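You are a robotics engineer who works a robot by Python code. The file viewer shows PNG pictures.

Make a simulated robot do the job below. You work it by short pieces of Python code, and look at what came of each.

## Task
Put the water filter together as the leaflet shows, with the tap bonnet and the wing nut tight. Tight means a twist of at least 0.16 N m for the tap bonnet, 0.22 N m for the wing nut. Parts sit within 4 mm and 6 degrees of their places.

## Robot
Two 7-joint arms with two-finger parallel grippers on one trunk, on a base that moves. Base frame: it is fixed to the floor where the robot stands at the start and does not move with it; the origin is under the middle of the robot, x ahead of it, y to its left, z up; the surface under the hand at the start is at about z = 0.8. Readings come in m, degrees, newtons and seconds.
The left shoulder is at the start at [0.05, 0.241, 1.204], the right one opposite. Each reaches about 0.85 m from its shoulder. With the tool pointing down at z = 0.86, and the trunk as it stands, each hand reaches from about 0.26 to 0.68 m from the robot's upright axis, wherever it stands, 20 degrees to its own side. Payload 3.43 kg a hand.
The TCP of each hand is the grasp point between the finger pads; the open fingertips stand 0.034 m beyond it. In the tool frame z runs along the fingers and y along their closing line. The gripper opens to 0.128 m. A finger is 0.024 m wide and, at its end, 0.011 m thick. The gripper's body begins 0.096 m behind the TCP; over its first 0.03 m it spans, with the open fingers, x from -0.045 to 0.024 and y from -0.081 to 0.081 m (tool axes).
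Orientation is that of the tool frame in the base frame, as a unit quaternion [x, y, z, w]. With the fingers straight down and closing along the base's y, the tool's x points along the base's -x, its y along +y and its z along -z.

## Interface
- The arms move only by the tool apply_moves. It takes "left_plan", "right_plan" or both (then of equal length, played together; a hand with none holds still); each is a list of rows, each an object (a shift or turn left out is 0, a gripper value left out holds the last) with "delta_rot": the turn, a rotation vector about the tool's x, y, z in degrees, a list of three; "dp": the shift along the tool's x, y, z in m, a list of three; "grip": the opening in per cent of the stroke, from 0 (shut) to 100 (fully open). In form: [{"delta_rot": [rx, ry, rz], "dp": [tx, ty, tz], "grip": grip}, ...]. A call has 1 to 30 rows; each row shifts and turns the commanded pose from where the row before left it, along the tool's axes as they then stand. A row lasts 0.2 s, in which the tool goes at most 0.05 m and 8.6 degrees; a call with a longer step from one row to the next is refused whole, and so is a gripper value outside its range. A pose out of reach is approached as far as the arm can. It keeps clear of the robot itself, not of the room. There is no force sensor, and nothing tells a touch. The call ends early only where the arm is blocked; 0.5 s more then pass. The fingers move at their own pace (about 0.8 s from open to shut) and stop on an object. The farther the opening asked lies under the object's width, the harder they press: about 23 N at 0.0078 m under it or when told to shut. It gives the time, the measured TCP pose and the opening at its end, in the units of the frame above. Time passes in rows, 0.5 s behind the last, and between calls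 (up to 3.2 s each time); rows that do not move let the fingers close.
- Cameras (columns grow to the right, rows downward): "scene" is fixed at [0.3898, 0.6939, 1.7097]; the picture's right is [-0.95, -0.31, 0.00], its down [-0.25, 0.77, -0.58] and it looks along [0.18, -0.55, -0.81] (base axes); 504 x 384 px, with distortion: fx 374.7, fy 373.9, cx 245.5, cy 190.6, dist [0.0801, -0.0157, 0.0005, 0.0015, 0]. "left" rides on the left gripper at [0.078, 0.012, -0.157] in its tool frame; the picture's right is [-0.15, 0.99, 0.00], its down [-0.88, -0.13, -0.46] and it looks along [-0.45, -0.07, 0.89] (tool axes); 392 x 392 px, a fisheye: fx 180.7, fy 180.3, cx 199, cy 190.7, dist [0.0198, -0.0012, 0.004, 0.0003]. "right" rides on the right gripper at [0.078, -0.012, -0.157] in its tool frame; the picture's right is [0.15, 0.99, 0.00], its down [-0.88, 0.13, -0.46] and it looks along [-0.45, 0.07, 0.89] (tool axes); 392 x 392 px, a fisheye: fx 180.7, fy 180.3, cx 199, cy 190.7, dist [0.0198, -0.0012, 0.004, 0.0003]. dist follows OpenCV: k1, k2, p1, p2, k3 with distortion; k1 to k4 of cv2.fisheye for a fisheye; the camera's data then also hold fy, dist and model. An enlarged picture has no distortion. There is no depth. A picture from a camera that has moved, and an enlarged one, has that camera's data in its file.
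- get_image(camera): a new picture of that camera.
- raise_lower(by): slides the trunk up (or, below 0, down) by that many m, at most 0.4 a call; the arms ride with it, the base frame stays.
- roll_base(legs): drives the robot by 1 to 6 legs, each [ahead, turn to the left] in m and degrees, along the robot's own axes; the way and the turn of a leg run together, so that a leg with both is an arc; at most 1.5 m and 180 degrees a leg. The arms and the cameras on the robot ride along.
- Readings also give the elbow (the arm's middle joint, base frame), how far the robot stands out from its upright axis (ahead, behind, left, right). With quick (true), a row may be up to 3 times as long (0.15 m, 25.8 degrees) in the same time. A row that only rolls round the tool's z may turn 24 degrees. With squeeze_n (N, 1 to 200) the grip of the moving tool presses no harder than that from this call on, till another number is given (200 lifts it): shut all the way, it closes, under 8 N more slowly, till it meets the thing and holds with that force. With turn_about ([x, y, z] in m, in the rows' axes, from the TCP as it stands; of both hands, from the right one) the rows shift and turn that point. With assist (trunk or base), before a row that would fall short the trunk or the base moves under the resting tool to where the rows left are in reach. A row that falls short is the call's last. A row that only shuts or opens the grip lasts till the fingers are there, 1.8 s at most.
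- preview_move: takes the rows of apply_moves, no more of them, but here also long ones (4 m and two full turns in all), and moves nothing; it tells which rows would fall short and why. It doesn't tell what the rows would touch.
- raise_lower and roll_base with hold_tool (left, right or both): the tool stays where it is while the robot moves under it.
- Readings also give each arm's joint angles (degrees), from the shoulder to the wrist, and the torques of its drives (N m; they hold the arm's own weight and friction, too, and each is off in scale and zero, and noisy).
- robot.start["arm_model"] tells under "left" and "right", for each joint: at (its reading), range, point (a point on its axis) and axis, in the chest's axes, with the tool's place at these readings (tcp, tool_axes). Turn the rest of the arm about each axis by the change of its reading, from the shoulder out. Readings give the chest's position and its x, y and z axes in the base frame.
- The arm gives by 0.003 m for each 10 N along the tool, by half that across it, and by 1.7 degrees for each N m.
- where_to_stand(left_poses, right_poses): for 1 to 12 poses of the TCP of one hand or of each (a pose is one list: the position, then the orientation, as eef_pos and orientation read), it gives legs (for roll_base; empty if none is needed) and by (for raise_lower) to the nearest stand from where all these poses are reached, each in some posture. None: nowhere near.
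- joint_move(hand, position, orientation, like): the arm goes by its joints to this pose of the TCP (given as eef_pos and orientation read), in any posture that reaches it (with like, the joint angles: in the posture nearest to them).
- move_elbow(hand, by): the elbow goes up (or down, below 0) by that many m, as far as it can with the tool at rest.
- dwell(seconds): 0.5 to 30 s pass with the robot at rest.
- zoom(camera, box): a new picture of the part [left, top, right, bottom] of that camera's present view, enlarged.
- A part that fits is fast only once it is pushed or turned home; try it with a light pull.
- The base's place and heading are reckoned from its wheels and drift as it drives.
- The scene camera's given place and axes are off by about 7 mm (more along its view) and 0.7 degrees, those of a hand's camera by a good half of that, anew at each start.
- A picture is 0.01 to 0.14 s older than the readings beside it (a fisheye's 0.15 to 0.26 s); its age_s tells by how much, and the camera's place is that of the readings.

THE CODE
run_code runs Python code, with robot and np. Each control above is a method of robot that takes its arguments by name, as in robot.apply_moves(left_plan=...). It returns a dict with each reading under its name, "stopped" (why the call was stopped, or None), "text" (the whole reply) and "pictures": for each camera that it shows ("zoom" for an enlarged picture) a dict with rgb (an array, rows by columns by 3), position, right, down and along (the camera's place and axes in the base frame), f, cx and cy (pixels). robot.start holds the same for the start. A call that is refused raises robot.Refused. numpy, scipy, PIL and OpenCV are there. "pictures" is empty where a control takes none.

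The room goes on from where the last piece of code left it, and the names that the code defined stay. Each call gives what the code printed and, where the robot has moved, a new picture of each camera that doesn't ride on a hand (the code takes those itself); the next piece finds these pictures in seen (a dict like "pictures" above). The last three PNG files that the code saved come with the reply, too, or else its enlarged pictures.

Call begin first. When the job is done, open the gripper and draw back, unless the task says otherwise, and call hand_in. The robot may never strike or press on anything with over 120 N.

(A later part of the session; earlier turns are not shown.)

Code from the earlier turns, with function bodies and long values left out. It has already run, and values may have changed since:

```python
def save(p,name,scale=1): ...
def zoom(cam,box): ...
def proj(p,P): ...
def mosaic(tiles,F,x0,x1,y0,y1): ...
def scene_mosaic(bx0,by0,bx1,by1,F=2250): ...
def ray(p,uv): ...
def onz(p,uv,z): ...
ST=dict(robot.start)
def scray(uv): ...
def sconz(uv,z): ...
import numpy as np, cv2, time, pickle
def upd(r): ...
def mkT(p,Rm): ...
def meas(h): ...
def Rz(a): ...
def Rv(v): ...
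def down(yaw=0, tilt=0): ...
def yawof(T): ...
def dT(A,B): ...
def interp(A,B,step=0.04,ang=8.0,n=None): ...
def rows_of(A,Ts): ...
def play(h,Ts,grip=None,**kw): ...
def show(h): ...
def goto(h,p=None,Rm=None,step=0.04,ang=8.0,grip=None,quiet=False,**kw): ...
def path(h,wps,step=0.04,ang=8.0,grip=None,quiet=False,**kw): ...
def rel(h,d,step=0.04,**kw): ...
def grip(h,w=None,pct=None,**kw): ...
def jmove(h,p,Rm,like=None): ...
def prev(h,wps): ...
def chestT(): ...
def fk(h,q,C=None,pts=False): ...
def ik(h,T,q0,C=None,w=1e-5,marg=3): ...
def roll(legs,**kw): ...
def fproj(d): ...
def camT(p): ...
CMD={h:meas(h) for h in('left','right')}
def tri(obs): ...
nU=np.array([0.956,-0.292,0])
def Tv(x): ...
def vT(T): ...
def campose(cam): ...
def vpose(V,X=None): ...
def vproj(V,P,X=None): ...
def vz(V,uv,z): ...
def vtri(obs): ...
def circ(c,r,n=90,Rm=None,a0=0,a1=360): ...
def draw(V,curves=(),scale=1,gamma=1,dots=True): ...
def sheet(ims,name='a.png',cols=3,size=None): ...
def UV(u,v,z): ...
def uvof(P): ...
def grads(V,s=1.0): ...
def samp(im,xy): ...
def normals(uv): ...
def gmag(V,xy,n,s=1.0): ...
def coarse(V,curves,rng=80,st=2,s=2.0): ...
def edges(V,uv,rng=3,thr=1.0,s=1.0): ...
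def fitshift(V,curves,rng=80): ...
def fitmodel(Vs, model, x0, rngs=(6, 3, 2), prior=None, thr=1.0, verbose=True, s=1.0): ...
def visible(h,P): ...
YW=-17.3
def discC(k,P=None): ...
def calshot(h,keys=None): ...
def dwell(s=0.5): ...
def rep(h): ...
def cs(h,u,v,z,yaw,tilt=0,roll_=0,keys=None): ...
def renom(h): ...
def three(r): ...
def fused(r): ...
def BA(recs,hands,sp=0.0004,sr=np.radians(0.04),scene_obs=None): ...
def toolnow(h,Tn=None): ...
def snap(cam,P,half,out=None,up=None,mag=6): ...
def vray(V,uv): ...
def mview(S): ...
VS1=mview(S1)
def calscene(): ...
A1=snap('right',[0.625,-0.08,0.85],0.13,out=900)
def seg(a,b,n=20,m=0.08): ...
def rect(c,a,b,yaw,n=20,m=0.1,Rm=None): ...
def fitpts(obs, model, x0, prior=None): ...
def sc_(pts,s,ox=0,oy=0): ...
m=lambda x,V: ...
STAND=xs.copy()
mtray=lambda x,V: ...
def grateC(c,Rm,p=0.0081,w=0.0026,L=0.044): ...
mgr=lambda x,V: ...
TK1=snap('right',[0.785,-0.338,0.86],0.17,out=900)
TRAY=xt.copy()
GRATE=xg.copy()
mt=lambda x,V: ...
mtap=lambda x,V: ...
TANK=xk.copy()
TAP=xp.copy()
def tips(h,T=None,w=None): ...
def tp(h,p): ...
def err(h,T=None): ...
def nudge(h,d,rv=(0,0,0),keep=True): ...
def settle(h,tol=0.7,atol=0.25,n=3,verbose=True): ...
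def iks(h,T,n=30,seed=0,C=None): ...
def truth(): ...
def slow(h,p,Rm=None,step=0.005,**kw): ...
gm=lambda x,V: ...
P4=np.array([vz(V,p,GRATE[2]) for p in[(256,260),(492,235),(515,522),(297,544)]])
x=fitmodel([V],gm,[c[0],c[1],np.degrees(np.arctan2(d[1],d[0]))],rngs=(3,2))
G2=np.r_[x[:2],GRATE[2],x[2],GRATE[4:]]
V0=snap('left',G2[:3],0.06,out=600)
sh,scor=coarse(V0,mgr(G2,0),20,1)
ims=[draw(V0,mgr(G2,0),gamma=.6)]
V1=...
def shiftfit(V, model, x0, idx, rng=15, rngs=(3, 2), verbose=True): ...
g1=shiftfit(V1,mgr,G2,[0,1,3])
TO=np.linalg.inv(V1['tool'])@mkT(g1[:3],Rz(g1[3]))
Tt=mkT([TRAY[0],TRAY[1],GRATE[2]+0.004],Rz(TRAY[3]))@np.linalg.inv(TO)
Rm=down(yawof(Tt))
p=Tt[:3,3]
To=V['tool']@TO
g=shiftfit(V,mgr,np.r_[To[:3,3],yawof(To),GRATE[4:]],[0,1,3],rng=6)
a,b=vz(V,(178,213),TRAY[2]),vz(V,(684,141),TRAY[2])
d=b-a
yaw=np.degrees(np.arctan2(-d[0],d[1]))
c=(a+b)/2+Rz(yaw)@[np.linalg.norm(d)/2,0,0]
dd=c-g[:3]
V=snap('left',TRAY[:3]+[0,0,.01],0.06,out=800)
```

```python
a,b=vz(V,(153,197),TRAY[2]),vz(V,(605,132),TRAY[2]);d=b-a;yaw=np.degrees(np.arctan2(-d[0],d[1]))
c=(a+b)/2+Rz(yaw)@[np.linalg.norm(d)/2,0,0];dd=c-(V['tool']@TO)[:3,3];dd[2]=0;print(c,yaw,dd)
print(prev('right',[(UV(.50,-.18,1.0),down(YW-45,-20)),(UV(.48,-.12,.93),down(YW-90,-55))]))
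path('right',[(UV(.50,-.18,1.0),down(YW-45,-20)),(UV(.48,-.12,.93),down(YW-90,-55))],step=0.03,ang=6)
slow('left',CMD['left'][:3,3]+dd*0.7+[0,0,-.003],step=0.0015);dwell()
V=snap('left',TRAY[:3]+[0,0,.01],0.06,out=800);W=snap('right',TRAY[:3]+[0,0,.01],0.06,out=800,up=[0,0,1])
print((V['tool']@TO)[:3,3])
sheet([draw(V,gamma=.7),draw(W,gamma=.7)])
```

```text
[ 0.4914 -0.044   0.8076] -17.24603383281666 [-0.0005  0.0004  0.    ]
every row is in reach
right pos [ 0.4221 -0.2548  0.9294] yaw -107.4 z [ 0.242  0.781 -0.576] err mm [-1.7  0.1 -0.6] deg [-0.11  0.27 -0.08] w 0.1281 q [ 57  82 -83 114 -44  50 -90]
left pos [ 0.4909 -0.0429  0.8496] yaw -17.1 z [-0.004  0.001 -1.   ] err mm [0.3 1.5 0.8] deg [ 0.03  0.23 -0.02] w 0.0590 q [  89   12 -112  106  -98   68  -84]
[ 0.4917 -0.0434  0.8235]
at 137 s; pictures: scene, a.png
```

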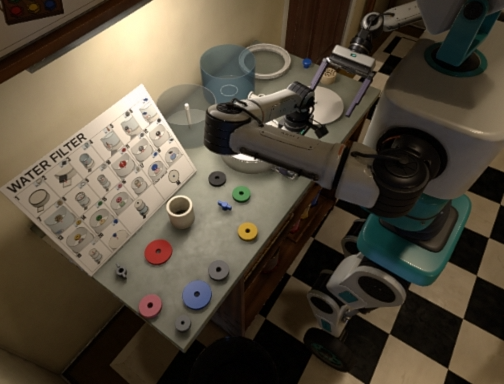

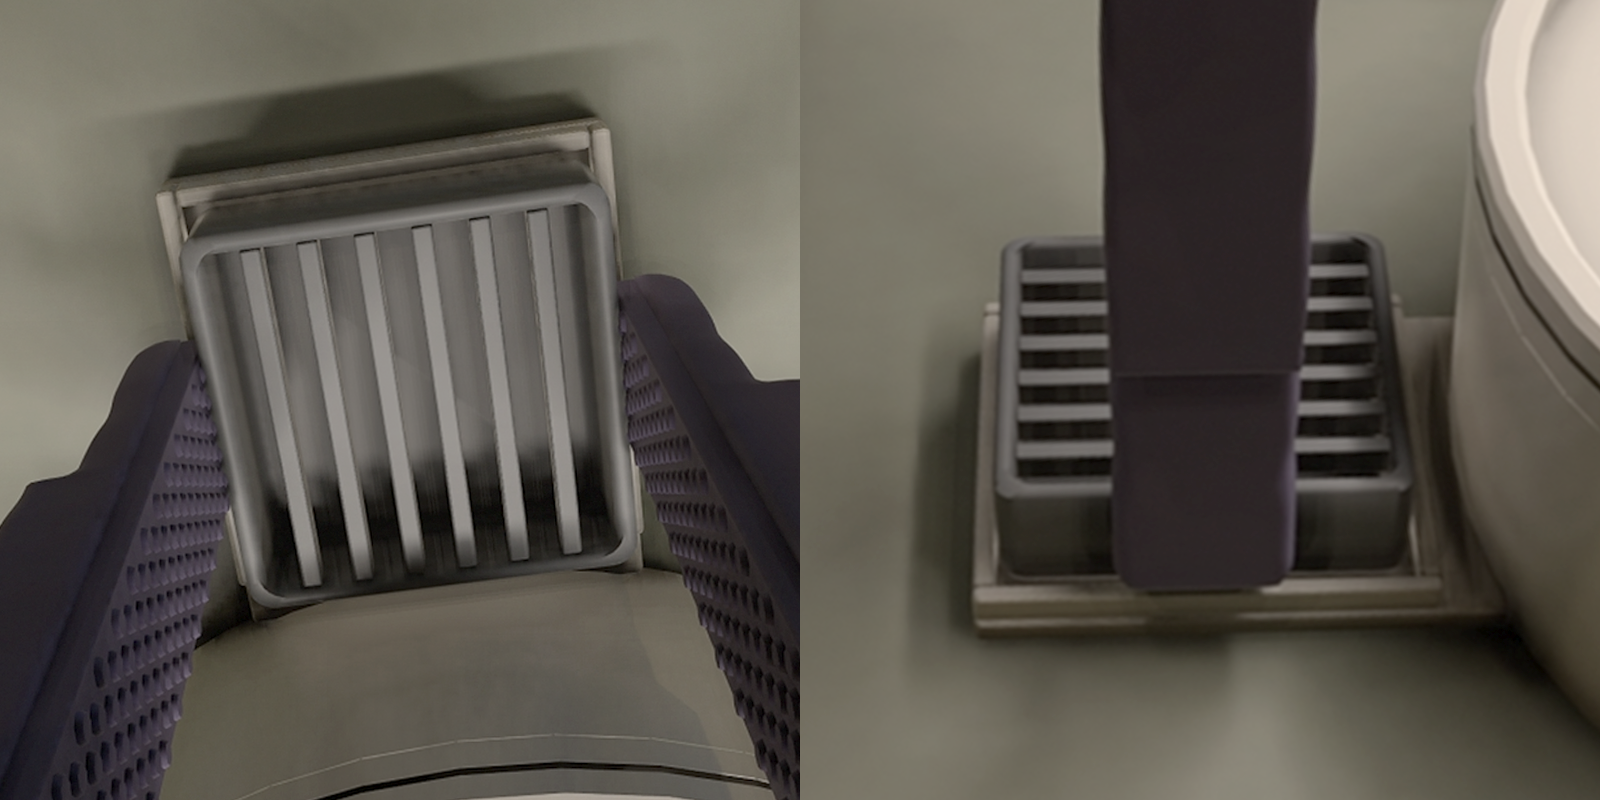

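```python
slow('left',CMD['left'][:3,3]+[0,-.0003,-.004],step=0.0015);dwell();print(err('left'))
grip('left',w=0.075)
rel('left',[0,0,.06],step=0.01);dwell()
V=snap('left',TRAY[:3]+[0,0,.01],0.06,out=800);W=snap('right',TRAY[:3]+[0,0,.01],0.06,out=800,up=[0,0,1])
x=fitmodel([V,W],lambda x,V:mgr(np.r_[x,GRATE[4:]],V),[.4914,-.044,.8195,-17.1],rngs=(8,4,2))
sheet([draw(V,gamma=.7),draw(W,gamma=.7)])
```

```text
left pos [ 0.4922 -0.0422  0.8466] yaw -17.2 z [ 0.  0. -1.] err mm [1.6 2.5 1.8] deg [ 0.    0.   -0.13] w 0.0590 q [  88   12 -113  106  -98   68  -84]
(array([0.9064, 0.8226, 1.2998]), array([-0.0552,  0.0326, -0.0761]))
left width 0.0752
left pos [ 0.4908 -0.0428  0.9038] yaw -17.2 z [-0.    -0.002 -1.   ] err mm [ 0.2  1.9 -1. ] deg [-0.11  0.02 -0.13] w 0.0752 q [  95   14 -107  110  -91   73  -85]
  fit [  0.4922  -0.0439   0.8183 -16.9954] res [['0.99/8', '1.57/8', '1.03/8', '1.29/8', '1.35/8', '0.50/8', '1.14/8', '0.13/8', '1.03/8', '0.23/8', '0.65/3', '0.87/8', '0.68/1', '0.67/19', '1.35/10', '1.19/20'], ['0.91/6', '0.23/8', '0.23/7', '0.15/8', '0.39/7', '0.34/8', '0.50/8', '0.45/8', '0.42/8', '0.71/8', '1.02/4', '0.86/3', '1.52/1', '1.31/8', '1.00/9', '0.88/19']]
at 141 s; pictures: scene, a.png
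```

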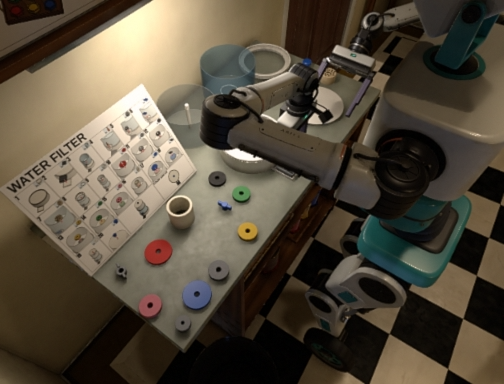

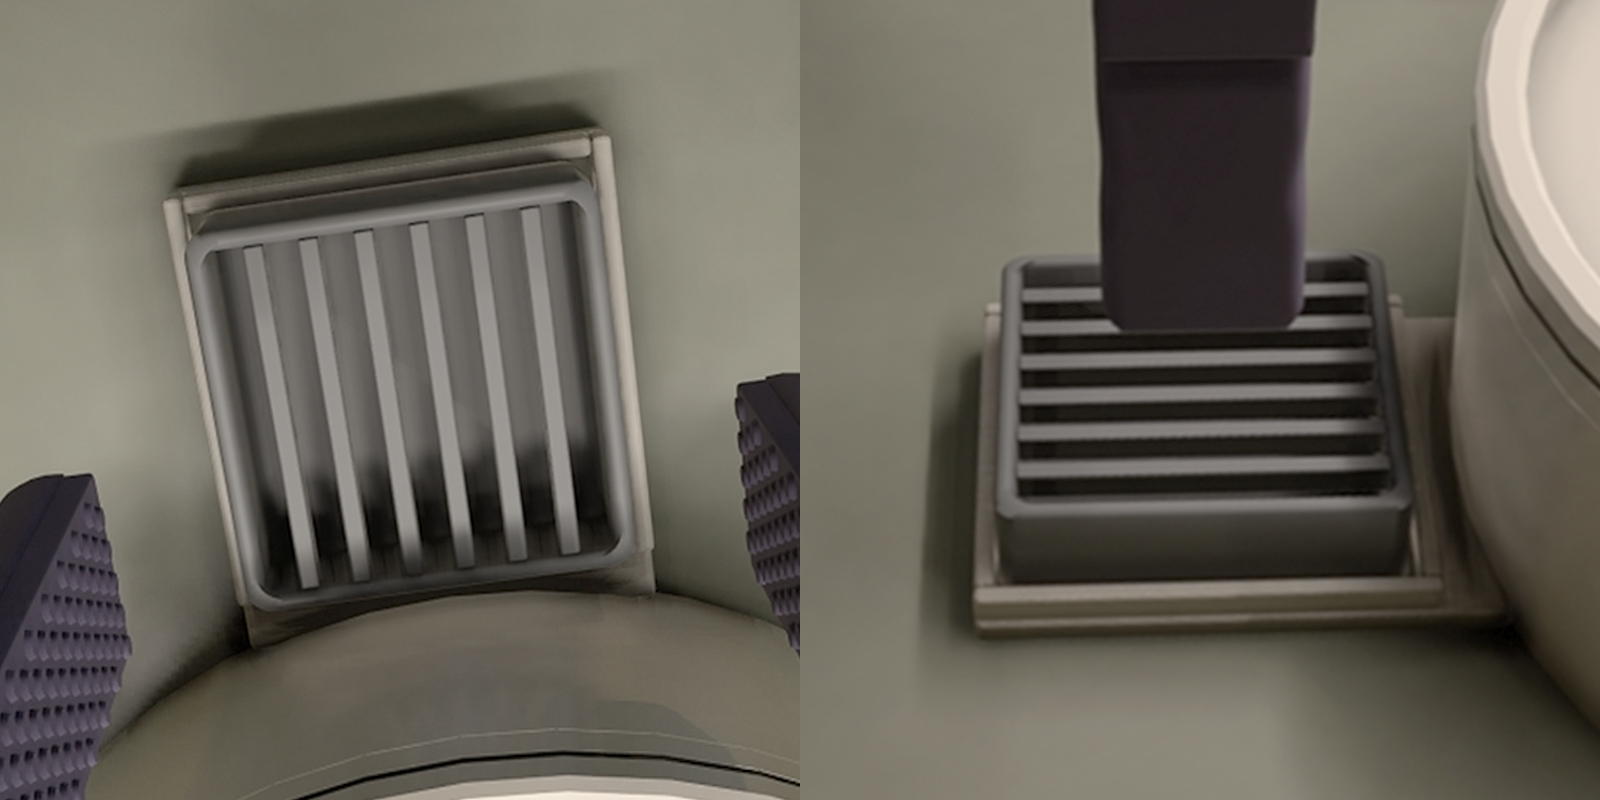

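```python
goto('left',UV(.48,.30,1.0),grip=100,step=0.03)
wp=[(UV(.50,.36,1.0),down(YW+45,-25)),(UV(.55,.36,.95),down(YW+90,-55))]
print(prev('left',wp))
wr=[(UV(.50,-.15,1.02),down(YW-90,-20)),(UV(.72,-.079,1.02),down(YW-90))]
print(prev('right',wr+[(UV(.757,-.079,.98),None),(UV(.757,-.079,.899),None),(UV(.757,-.079,.98),None),(UV(.56,-.079,.98),None),(UV(.532,.1,.98),None),(UV(.532,.1,.955),None)]))
```

```text
left pos [0.5442 0.1447 0.9983] yaw -17.5 z [ 0.001 -0.006 -1.   ] err mm [-2.3 -1.9 -1.7] deg [-0.36 -0.06 -0.38] w 0.1282 q [ 109   56 -104  129  -81   84 -108]
every row is in reach
every row is in reach
at 143 s; pictures: scene
```

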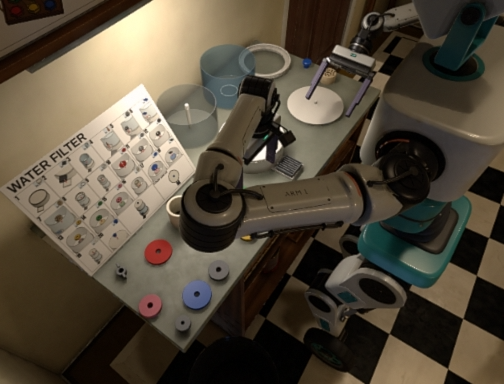

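```python
path('left',wp,step=0.03,ang=6)
path('right',wr,step=0.03,ang=6,grip=35);slow('right',UV(.75,-.079,1.01));dwell()
U1=snap('left',[.85,-.105,.85],0.14,out=900,up=[0,0,1]);L1=snap('left',[.628,-.087,.84],0.13,out=900,up=[0,0,1])
K1=snap('right',[.77,-.32,.89],0.15,out=900);U2=snap('right',[.85,-.105,.85],0.14,out=900,up=[0,0,1])
mst=lambda x,V:[circ(x[:3],x[3]),circ(x[:3],x[4])]
sheet([U1,U2],'a.png');sheet([draw(L1,mst(STAND,0)),draw(K1,mt(TANK,0)+mtap(TAP,0))],'b.png')
```

```text
left pos [0.6308 0.1842 0.95  ] yaw 72.7 z [-0.241 -0.782 -0.575] err mm [-0.1  0.6  0. ] deg [ 0.02 -0.33 -0.04] w 0.1282 q [  87   76 -108   95  -32   63  -97]
right pos [ 0.6625 -0.2858  1.0198] yaw -107.1 z [-0.001  0.002 -1.   ] err mm [-2.8 -0.  -0.2] deg [0.09 0.07 0.21] w 0.0448 q [ 92  23 -82  62 -92  98 -51]
right pos [ 0.6917 -0.295   1.0114] yaw -107.2 z [ 0.002  0.004 -1.   ] err mm [-2.2 -0.5  1.4] deg [ 0.23 -0.12  0.05] w 0.0448 q [ 92  17 -83  49 -94  96 -58]
at 153 s; pictures: scene, a.png, b.png
```

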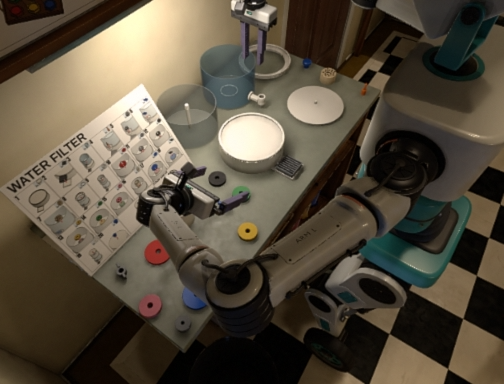

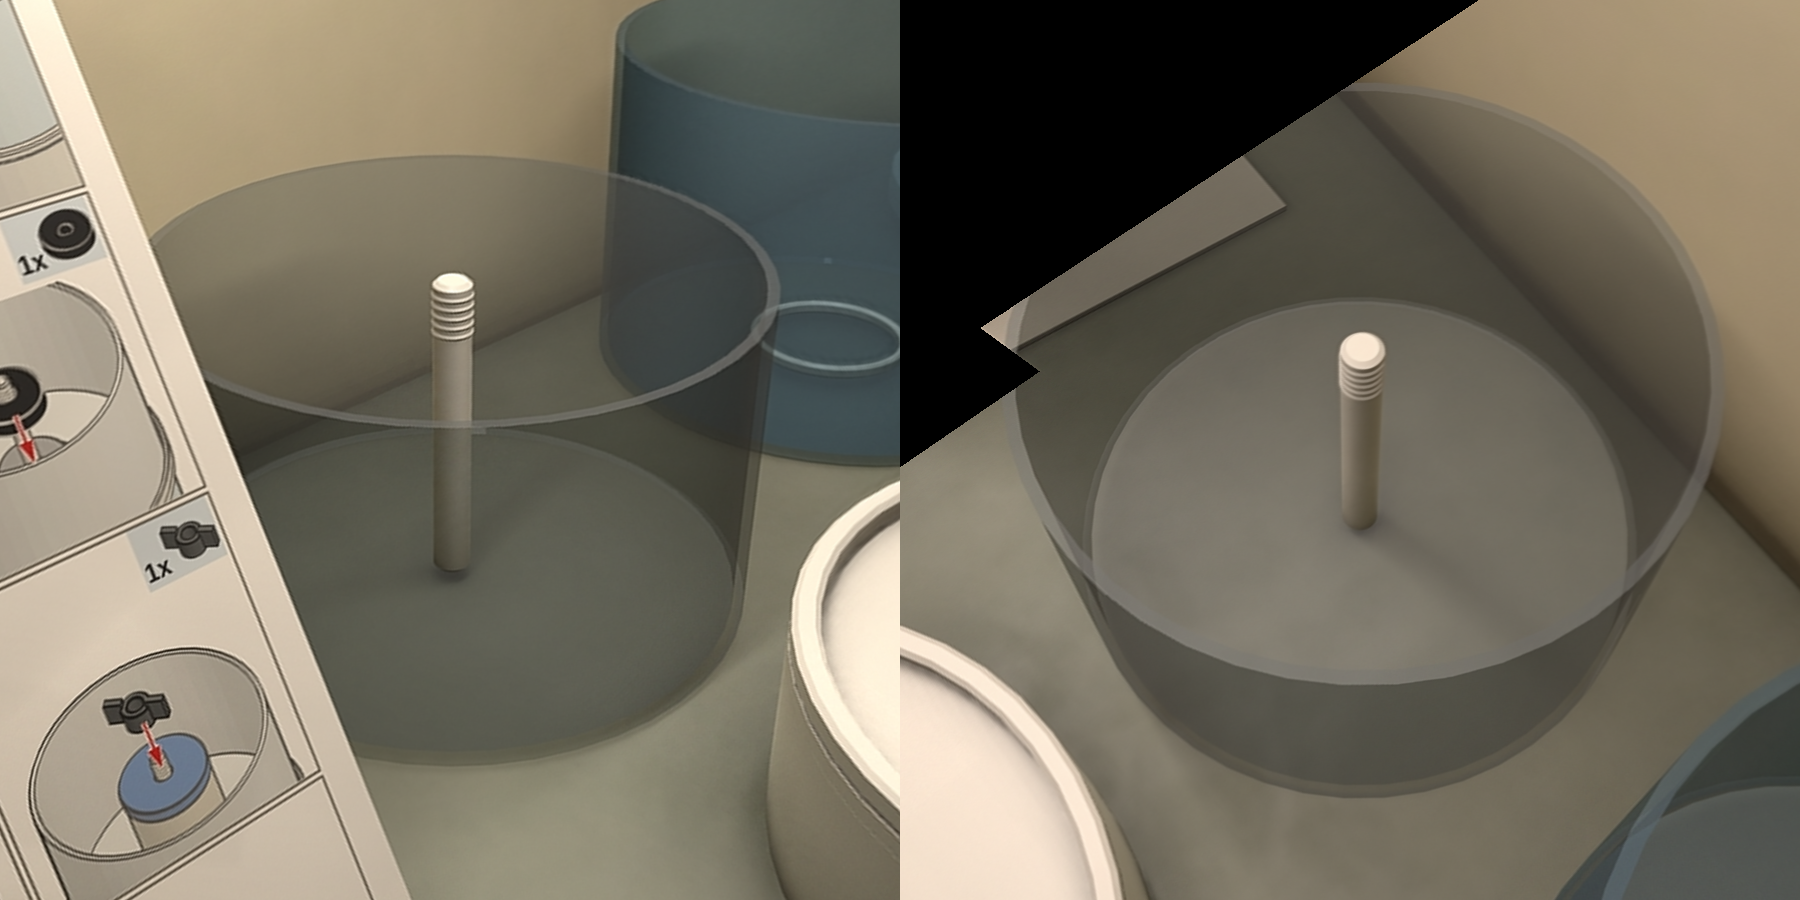

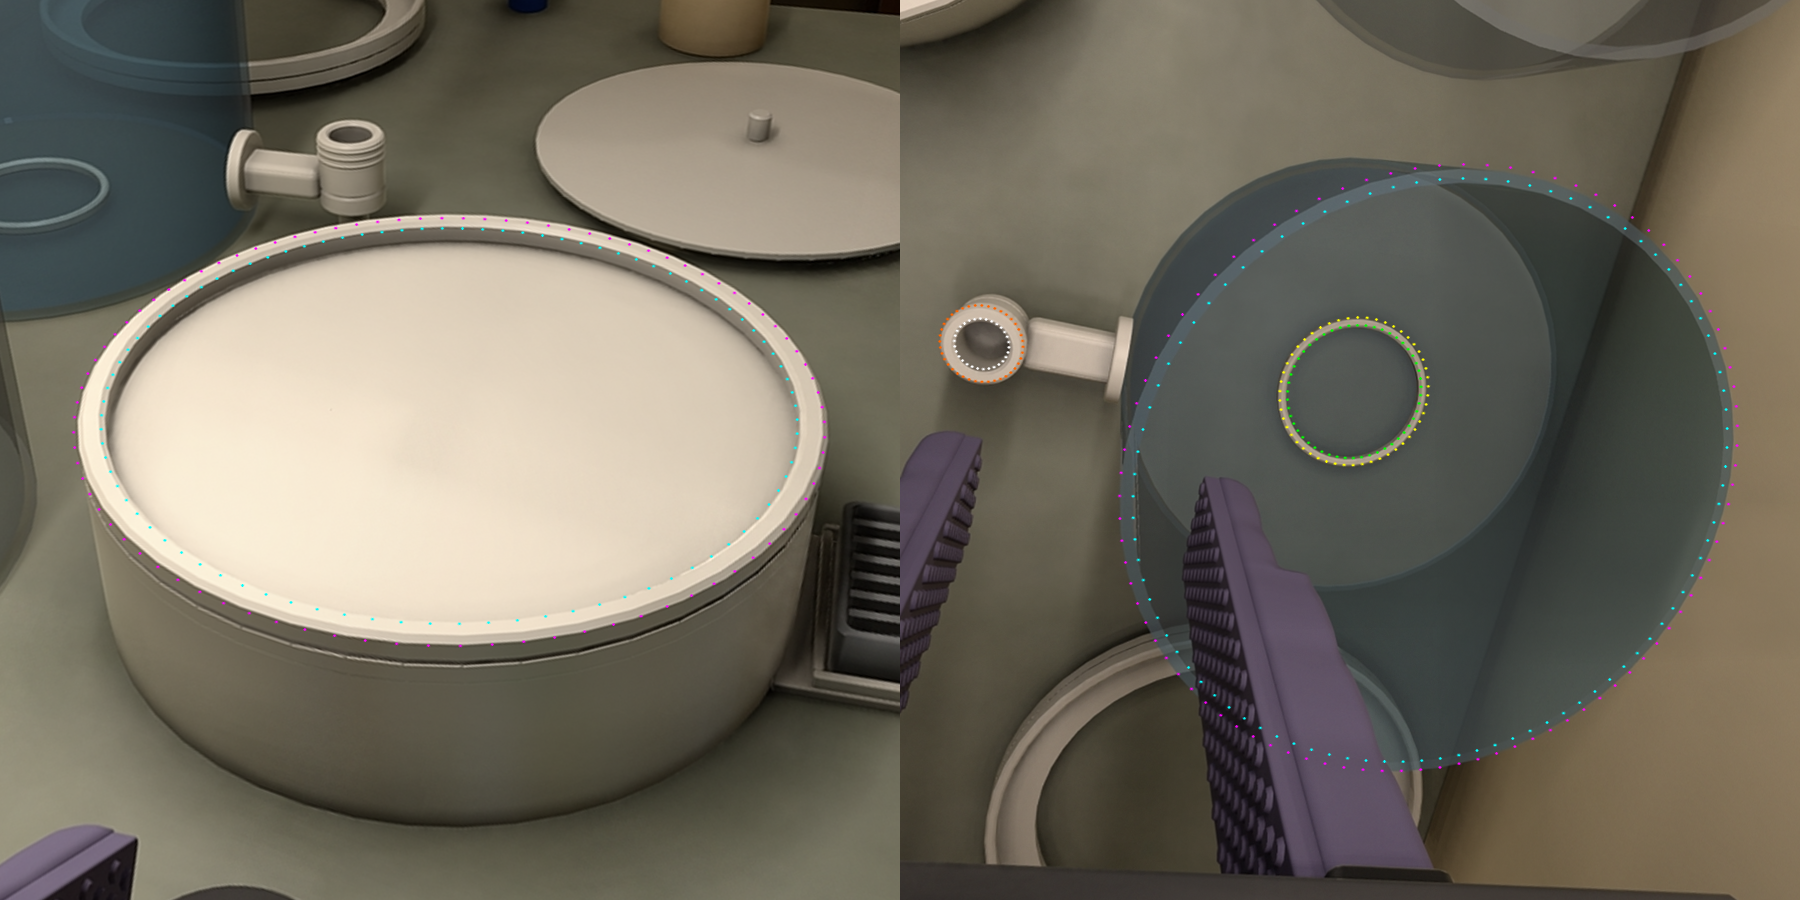

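```python
TANK=fitmodel([TK1,K1],mt,TANK,rngs=(6,3,2),thr=0.5);TAP=fitmodel([TK1,K1],mtap,TAP,rngs=(4,3,2))
STAND=fitmodel([A1,L1],mst,STAND,rngs=(3,2))
rt,e=vtri([(U1,(452,283)),(U2,(462,349))]);print('rod top',rt,e,vtri([(U1,(452,283)),(U2,(462,349)),(VS1,(250,483))]))
print('rod foot',vtri([(U1,(452,562)),(U2,(458,517))]))
mu=lambda x,V:[circ(x[:3],x[3]),circ(x[:3],x[4])]
x=fitpts([(U1,0,[(780,290),(450,154),(470,431)]),(U2,0,[(107,390),(824,380),(460,685),(500,84)]),(U1,1,[(768,290),(470,421)]),(U2,1,[(460,670),(810,380)])],mu,np.r_[rt[:2],.91,.095,.0915])
UPPER=fitmodel([U1,U2],mu,x,rngs=(3,2),thr=0.5)
ROD=rt
gp=np.r_[TANK[:2],0]-nU/np.linalg.norm(nU)*0.0930
YT=np.degrees(np.arctan2(*(TANK[:2]-TAP[:2])[::-1]));print(YT)
gp=np.r_[TANK[:2],0]-Rz(YT)@[.0930,0,0]
slow('right',gp+[0,0,.975],down(YT-90));dwell()
K2=snap('right',[.77,-.32,.89],0.15,out=600);sh,scor=coarse(K2,mt(TANK,0)+mtap(TAP,0),30,1);print(sh,scor)
if np.abs(sh).max()<8:
    slow('right',gp+[0,0,.902],step=0.008);dwell();print(err('right'))
K3=snap('right',[.77,-.32,.89],0.15,out=600)
W=snap('left',[.76,-.32,.89],0.13,out=600,up=[0,0,1])
sheet([draw(K2,mt(TANK,0)+mtap(TAP,0)),draw(K3,mt(TANK,0)+mtap(TAP,0)),draw(W,mt(TANK,0)+mtap(TAP,0))])
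```

```text
fit [ 0.7889 -0.3243  0.9314  0.0941  0.0906  0.8097  0.0317  0.0286] res [['0.77/68', '0.84/73', '0.92/50', '0.79/50'], ['0.20/84', '0.24/84', '0.21/50', '0.29/50']]
  fit [ 0.654  -0.283   0.85    0.0131  0.0084] res [['0.36/35', '0.43/29'], ['0.71/35', '0.56/26']]
  fit [ 0.6275 -0.0867  0.8624  0.103   0.0957] res [['0.24/87', '0.18/90'], ['1.33/88', '0.96/86']]
rod top [ 0.8503 -0.1085  0.9052] [0.41 0.41] (array([ 0.8508, -0.1083,  0.9051]), array([0.36, 0.79, 0.84]))
rod foot (array([ 0.8495, -0.1086,  0.8053]), array([0.85, 0.85]))
  pts [ 0.8502 -0.1091  0.9096  0.0944  0.0908] rms 1.53
  fit [ 0.8496 -0.1088  0.9104  0.0945  0.091 ] res [['0.92/79', '1.04/63'], ['0.24/67', '0.25/69']]
-17.03053756210972
right pos [ 0.6976 -0.2979  0.974 ] yaw -107.2 z [ 0.002  0.004 -1.   ] err mm [-2.4 -0.8 -1. ] deg [ 0.23 -0.12 -0.22] w 0.0448 q [ 88  16 -84  47 -95  93 -60]
[0. 0.] 2.5740422932184046
right pos [ 0.697  -0.2984  0.9023] yaw -107.2 z [ 0.003  0.002 -1.   ] err mm [-3.  -1.3  0.3] deg [ 0.14 -0.18 -0.22] w 0.0448 q [ 82  15 -86  45 -97  86 -60]
(array([-2.9893, -0.826 , -0.6848]), array([ 0.0937, -0.1457, -0.1183]))
at 158 s; pictures: scene, a.png
```

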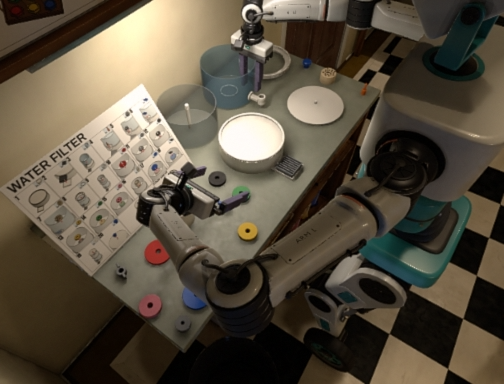

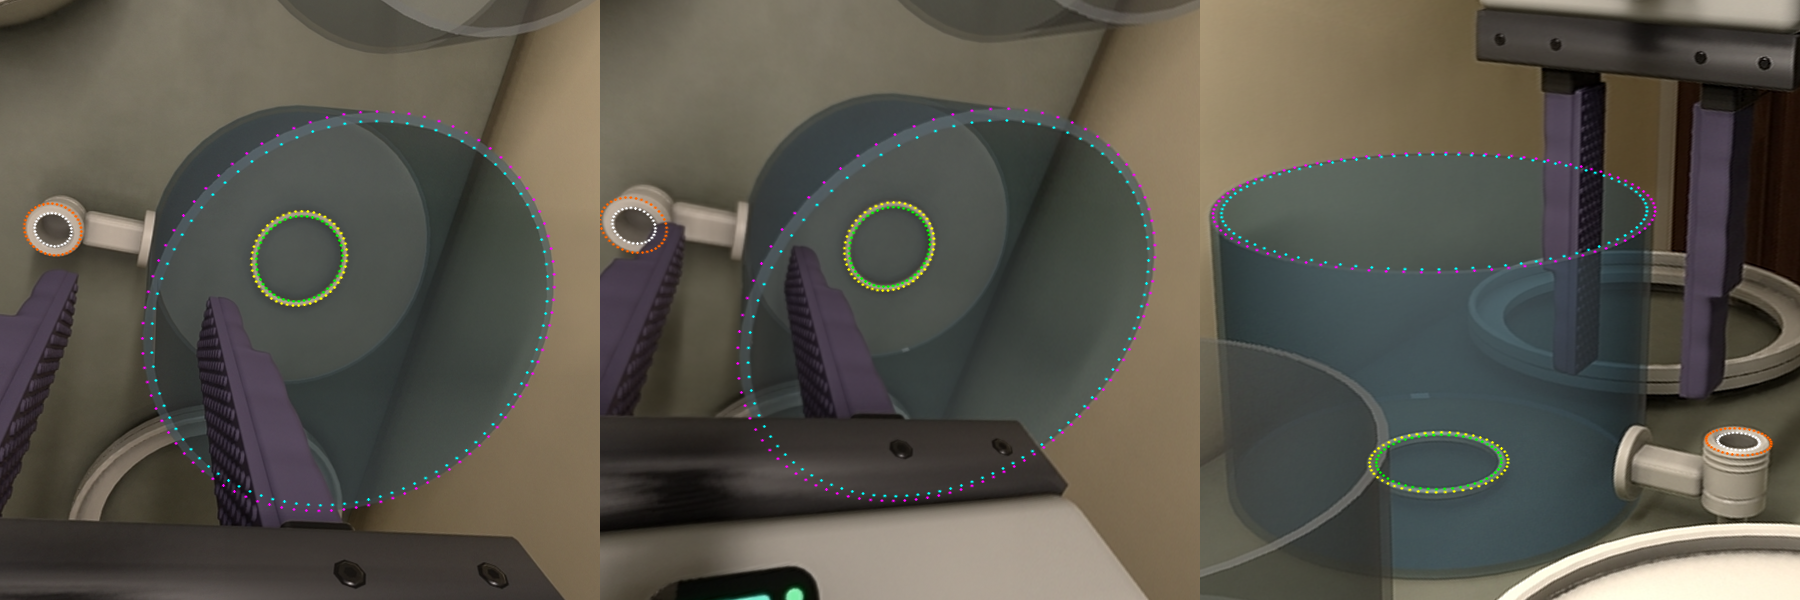

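```python
nudge('right',[0.0028,0.0009,0]);dwell();print(err('right'))
grip('right',w=0.014);grip('right',pct=0);dwell();print(err('right'))
K4=snap('right',[.77,-.32,.89],0.15,out=800);W4=snap('left',[.76,-.32,.87],0.14,out=800,up=[0,0,1]);tq0=np.array(ST['right_joint torques'])
slow('right',gp+[0,0,.922],step=0.003);dwell(1);print(err('right'),np.array(ST['right_joint torques'])-tq0)
K5=snap('right',[.77,-.32,.91],0.15,out=800);W5=snap('left',[.76,-.32,.89],0.14,out=800,up=[0,0,1])
def tankC(T):
    f=lambda p:T[:3,:3]@np.array(p)+T[:3,3];Rm=T[:3,:3]
    return [circ(f([0,0,.1314]),.0945,90,Rm),circ(f([0,0,.1314]),.091,90,Rm),circ(f([0,0,.0097]),.0317,50,Rm),circ(f([0,0,.0097]),.0286,50,Rm),circ(f([-.1415,0,.0503]),.0131,40,Rm),circ(f([-.1415,0,.0503]),.0084,30,Rm)]
T0=mkT([TANK[0],TANK[1],.8],Rz(YT));T1=T0.copy();T1[2,3]+=.02
sheet([draw(K4,tankC(T0)),draw(W4,tankC(T0)),draw(K5,tankC(T1)),draw(W5,tankC(T1))],cols=2)
```

```text
(array([-0.9266,  0.9446, -0.4155]), array([ 0.0363, -0.1521, -0.2224]))
right width 0.0138
right width 0.0042
(array([-1.1367,  1.1826, -0.4469]), array([ 0.0939, -0.0245, -0.0808]))
right pos [ 0.6999 -0.2958  0.9211] yaw -107.2 z [-0.006 -0.002 -1.   ] err mm [-0.1  1.3 -0.9] deg [-0.11  0.34 -0.12] w 0.0042 q [ 84  14 -86  44 -96  88 -60]
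(array([-0.9235,  1.2002, -1.5141]), array([-0.0124,  0.2604, -0.0375])) [ 2.34 -0.57  2.14  0.46 -0.07 -0.44 -0.08]
at 164 s; pictures: scene, a.png
```

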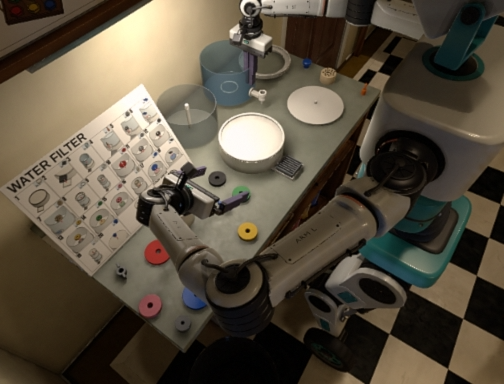

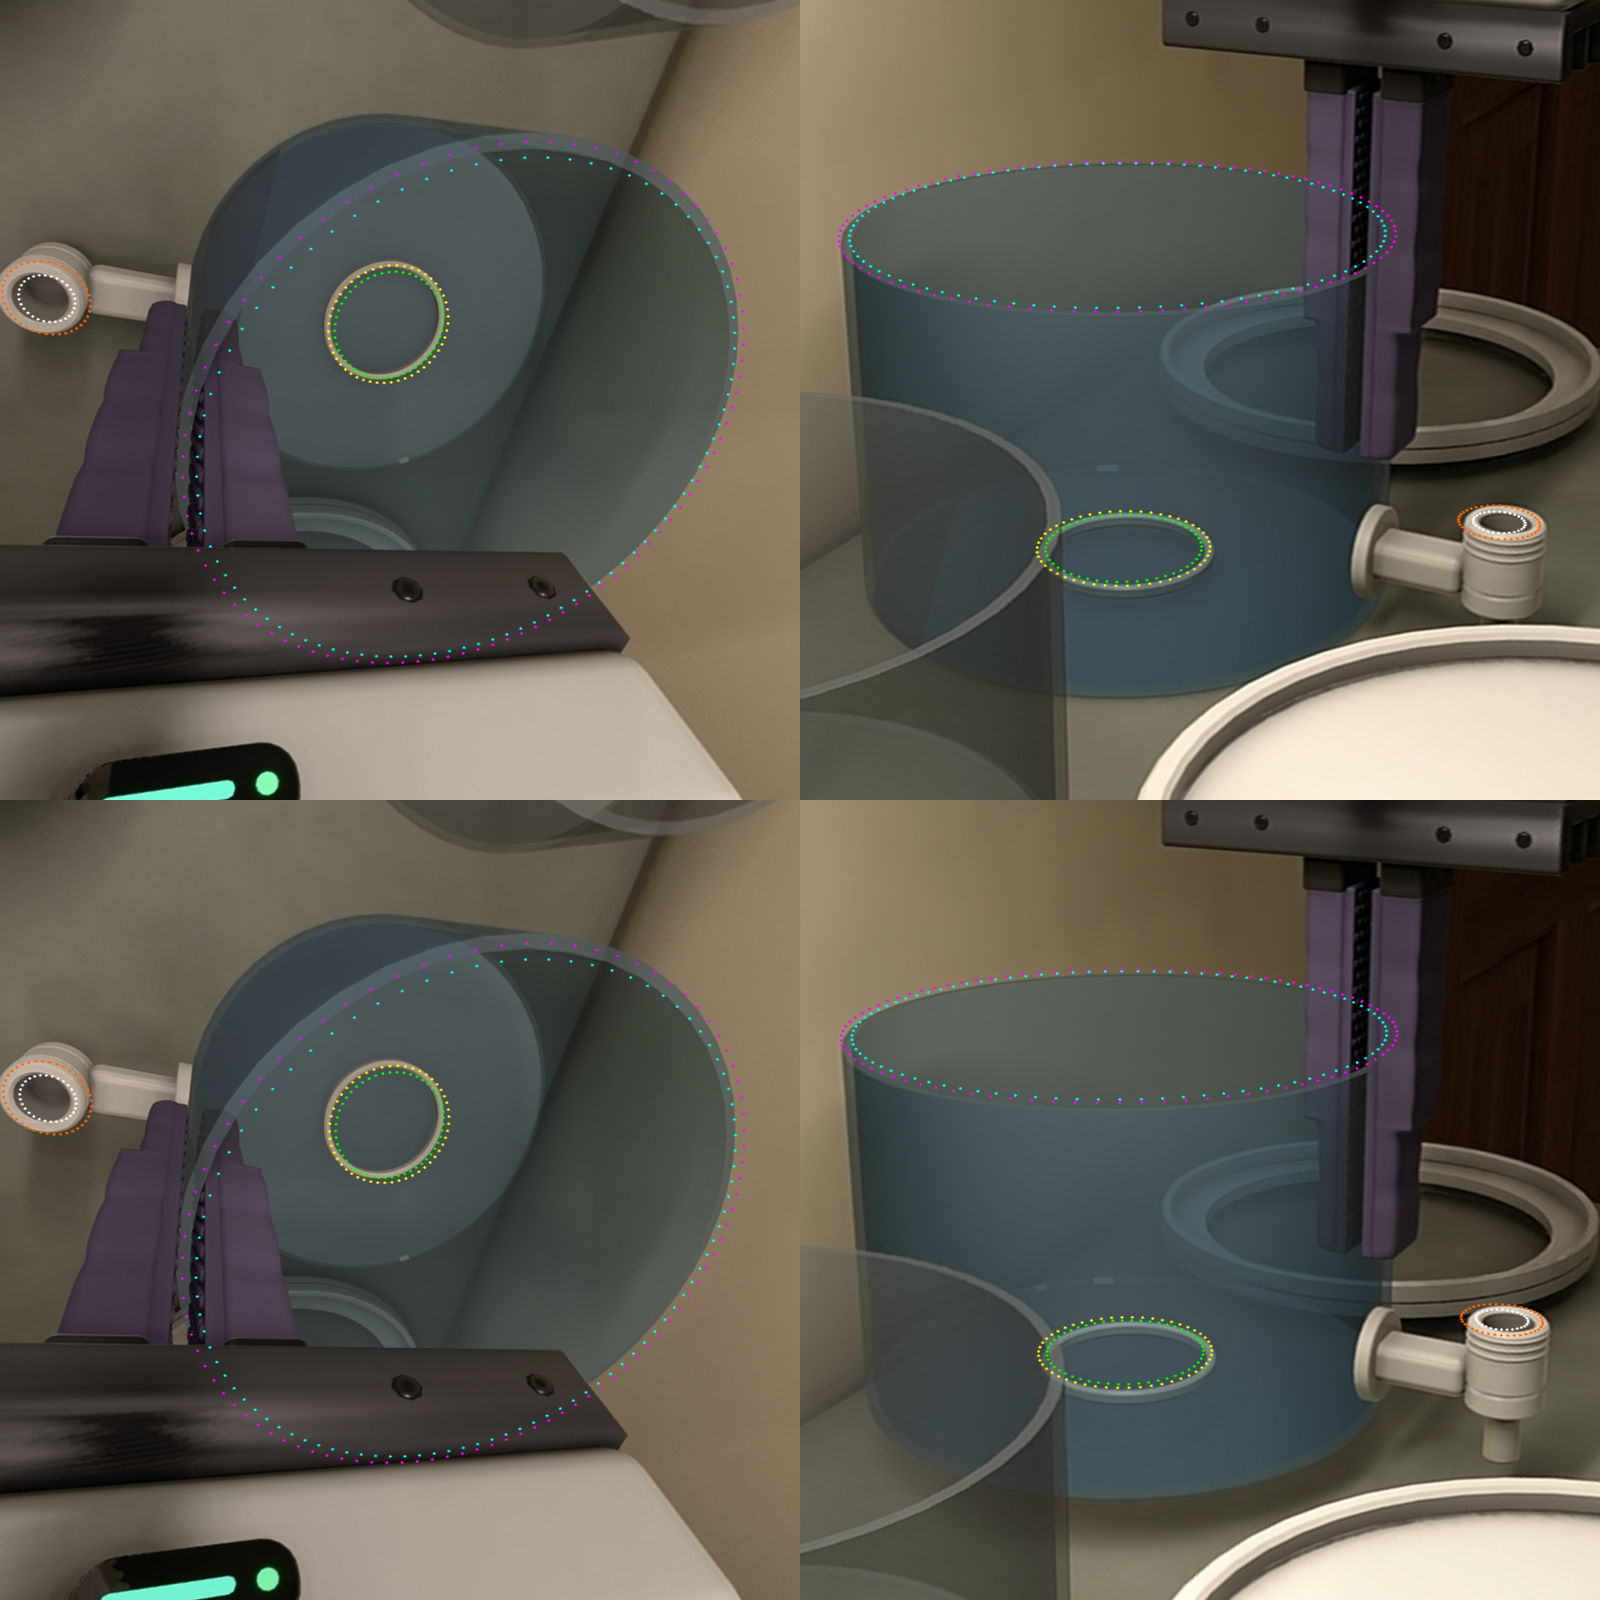

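```python
def posefit(Vs,curves,T0,free=(0,1,2,3,4,5),rngs=(10,5,3,2),thr=0.5,verbose=True,rng=0):
    free=list(free);T0=T0.copy()
    if rng:
        sh,scor=coarse(Vs[0],curves(T0),rng,1);T0[:3,3]=vz(Vs[0],vproj(Vs[0],T0[:3,3])+sh,T0[2,3])
    def mk(y):
        x=np.zeros(6);x[free]=y;return mkT(T0[:3,3]+x[:3]/1000,Rv(x[3:])@T0[:3,:3])
    y=fitmodel(Vs,lambda y,V:curves(mk(y)),np.zeros(len(free)),rngs=rngs,thr=thr,verbose=verbose)
    return mk(y)
def pT(T): return 'p %s yaw %.2f tilt %s'%(T[:3,3].round(4),yawof(T),np.degrees(T[:2,2]).round(2))
Tk=posefit([K5],tankC,T1,rng=15);print(pT(Tk))
TO=np.linalg.inv(K5['tool'])@Tk
goto('right',gp+[0,0,.985],step=0.01)
Tg=mkT([STAND[0],STAND[1],0.885],Rz(-17.0))@np.linalg.inv(TO);print(pT(Tg),uvof(Tg[:3,3]))
pg=uvof(Tg[:3,3])
path('right',[(UV(.62,-.07,.99),None),(UV(.545,.0,.99),None),(Tg[:3,3]+[0,0,.003],Tg[:3,:3])],step=0.015)
slow('right',Tg[:3,3]+[0,0,-.012],step=0.003);dwell();print(err('right'))
def look2():
    global K,W
    K=snap('right',[.615,-.08,.94],0.15,out=900);W=snap('left',[.615,-.083,.91],0.14,out=900,up=[0,0,1])
look2();Tk=K['tool']@TO;print(pT(Tk))
sheet([draw(K,tankC(Tk)+mst(STAND,0)),draw(W,tankC(Tk)+mst(STAND,0))])
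```

```text
fit [ 1.145  -1.1187 -2.6628  0.0367  0.3154  0.9119] res [['0.26/77', '0.20/65', '0.24/50', '0.14/50', '0.72/35', '0.40/30']]
p [ 0.7868 -0.3223  0.8173] yaw -16.12 tilt [ 0.32 -0.03]
right pos [ 0.6997 -0.2948  0.9857] yaw -107.2 z [-0.006 -0.002 -1.   ] err mm [-0.3  2.3  0.7] deg [-0.11  0.34 -0.12] w 0.0042 q [ 90  15 -84  45 -94  94 -60]
p [ 0.5396 -0.0588  0.9876] yaw -107.95 tilt [ 0.05 -0.05] [0.5331 0.1013 0.9876]
right pos [ 0.5428 -0.058   0.9894] yaw -108.1 z [ 0.002 -0.003 -1.   ] err mm [ 3.2  0.8 -1.2] deg [-0.14 -0.08 -0.12] w 0.0042 q [ 89  11 -85  97 -91  95  -4]
right pos [ 0.5401 -0.0583  0.9765] yaw -108.0 z [ 0.002 -0.003 -1.   ] err mm [0.5 0.5 0.9] deg [-0.14 -0.08 -0.03] w 0.0042 q [ 88  12 -86  98 -92  94  -4]
(array([ 0.7025,  0.942 , -0.0207]), array([-0.2166,  0.0829, -0.0667]))
p [ 0.6281 -0.0862  0.873 ] yaw -17.07 tilt [0.08 0.22]
at 174 s; pictures: scene, a.png
```

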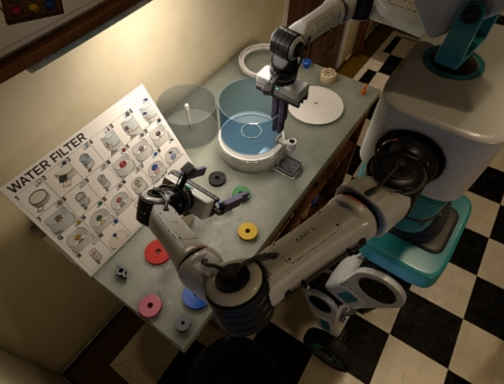

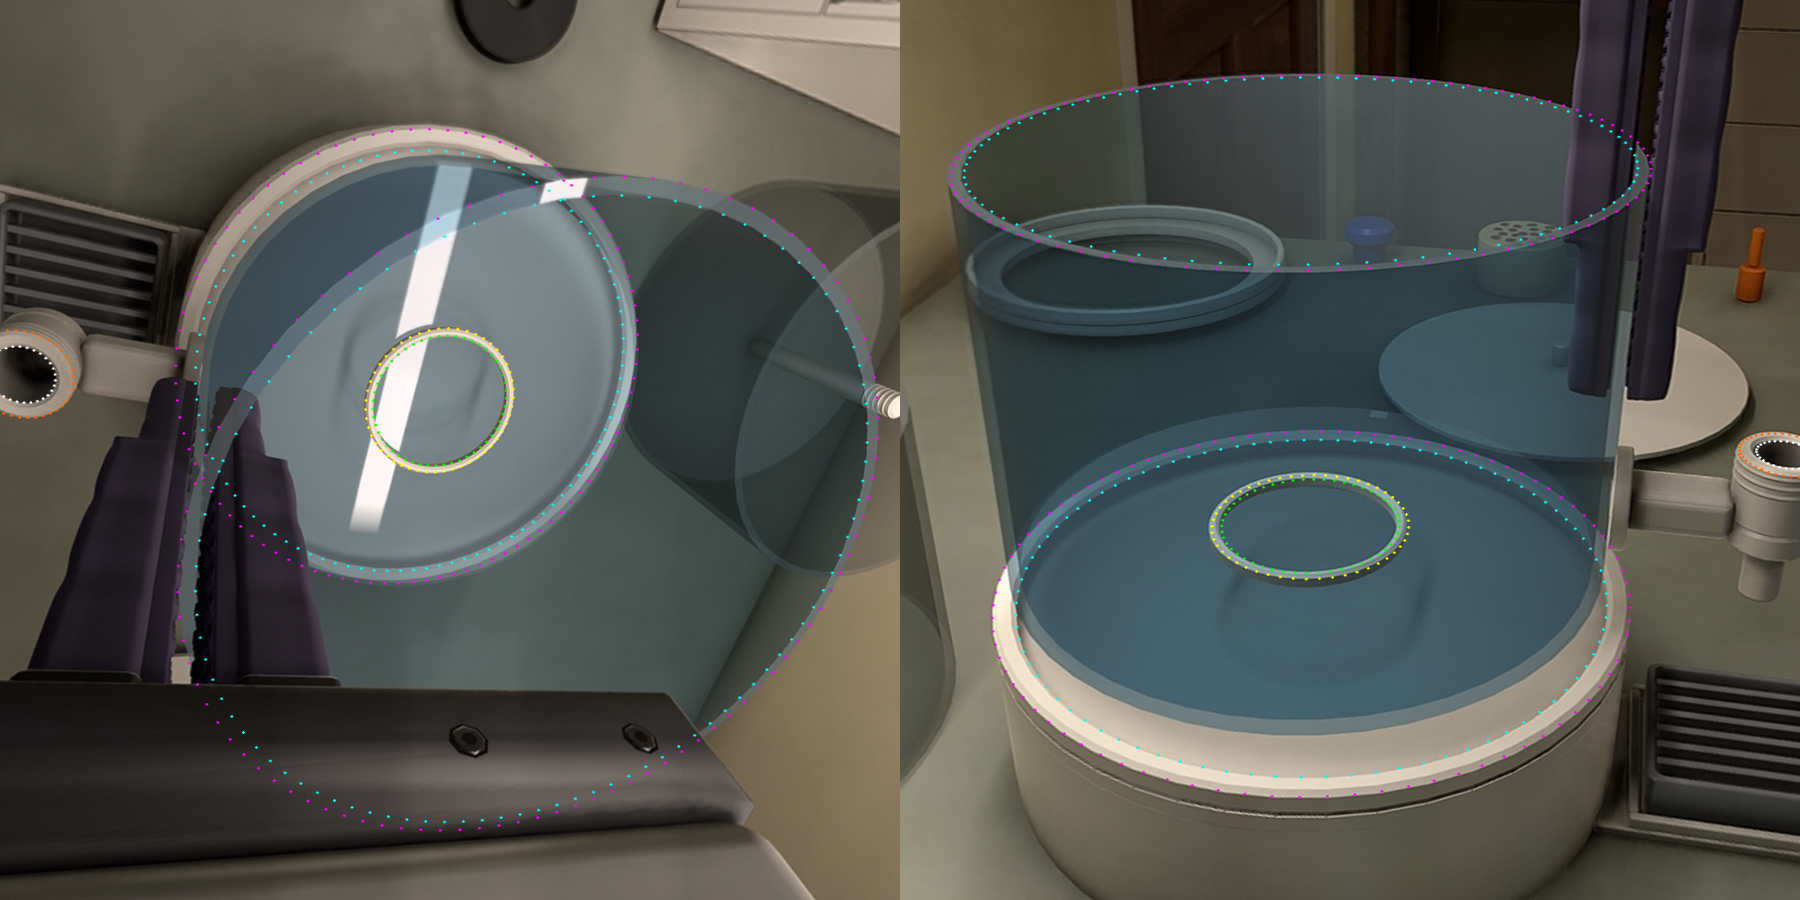

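```python
def offs():
    o=[]
    for V in(K,W):
        s=shiftfit(V,mst,STAND,[0,1],rng=0,rngs=(4,2),verbose=False)
        T=posefit([V],tankC,K['tool']@TO,free=(0,1),rngs=(4,2),verbose=False)
        o.append((s[:2]-T[:2,3])*1000)
    print('stand - tank mm',o,'z',T[2,3]);return o
o=offs()
slow('right',CMD['right'][:3,3]+np.r_[o[0]/1000,-.008],step=0.002);dwell();look2();o=offs()
if np.linalg.norm(o[0])<1.0:
    slow('right',CMD['right'][:3,3]+np.r_[o[0]/1000*.7,-.010],step=0.0015);dwell();look2();o=offs();print(err('right'),np.array(ST['right_joint torques']))
Tk=K['tool']@TO;print(pT(Tk))
sheet([draw(K,tankC(Tk)+mst(STAND,0)),draw(W,tankC(Tk)+mst(STAND,0))])
```

```text
stand - tank mm [array([-0.9171, -0.5074]), array([-1.5129,  0.4386])] z 0.8729584263946014
right pos [ 0.5397 -0.0567  0.9682] yaw -108.0 z [ 0.002 -0.003 -1.   ] err mm [1.  2.6 0.6] deg [-0.14 -0.08 -0.03] w 0.0042 q [ 87  12 -87  98 -93  93  -4]
stand - tank mm [array([-0.8702,  0.3997]), array([-1.1565, -0.3549])] z 0.86433119561627
right pos [ 0.5409 -0.057   0.959 ] yaw -108.0 z [ 0.002 -0.003 -1.   ] err mm [2.8 2.1 1.4] deg [-0.14 -0.08 -0.03] w 0.0042 q [ 86  12 -87  98 -94  92  -4]
stand - tank mm [array([ 0.0437, -1.2588]), array([-1.2939, -0.2916])] z 0.855685053814977
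(array([2.0142, 1.6914, 0.7905]), array([-0.208 ,  0.1354, -0.0873])) [11.3  -0.82 10.55  0.16 -0.48  0.08  0.07]
p [ 0.6278 -0.0857  0.8557] yaw -17.09 tilt [0.14 0.21]
at 178 s; pictures: scene, a.png
```

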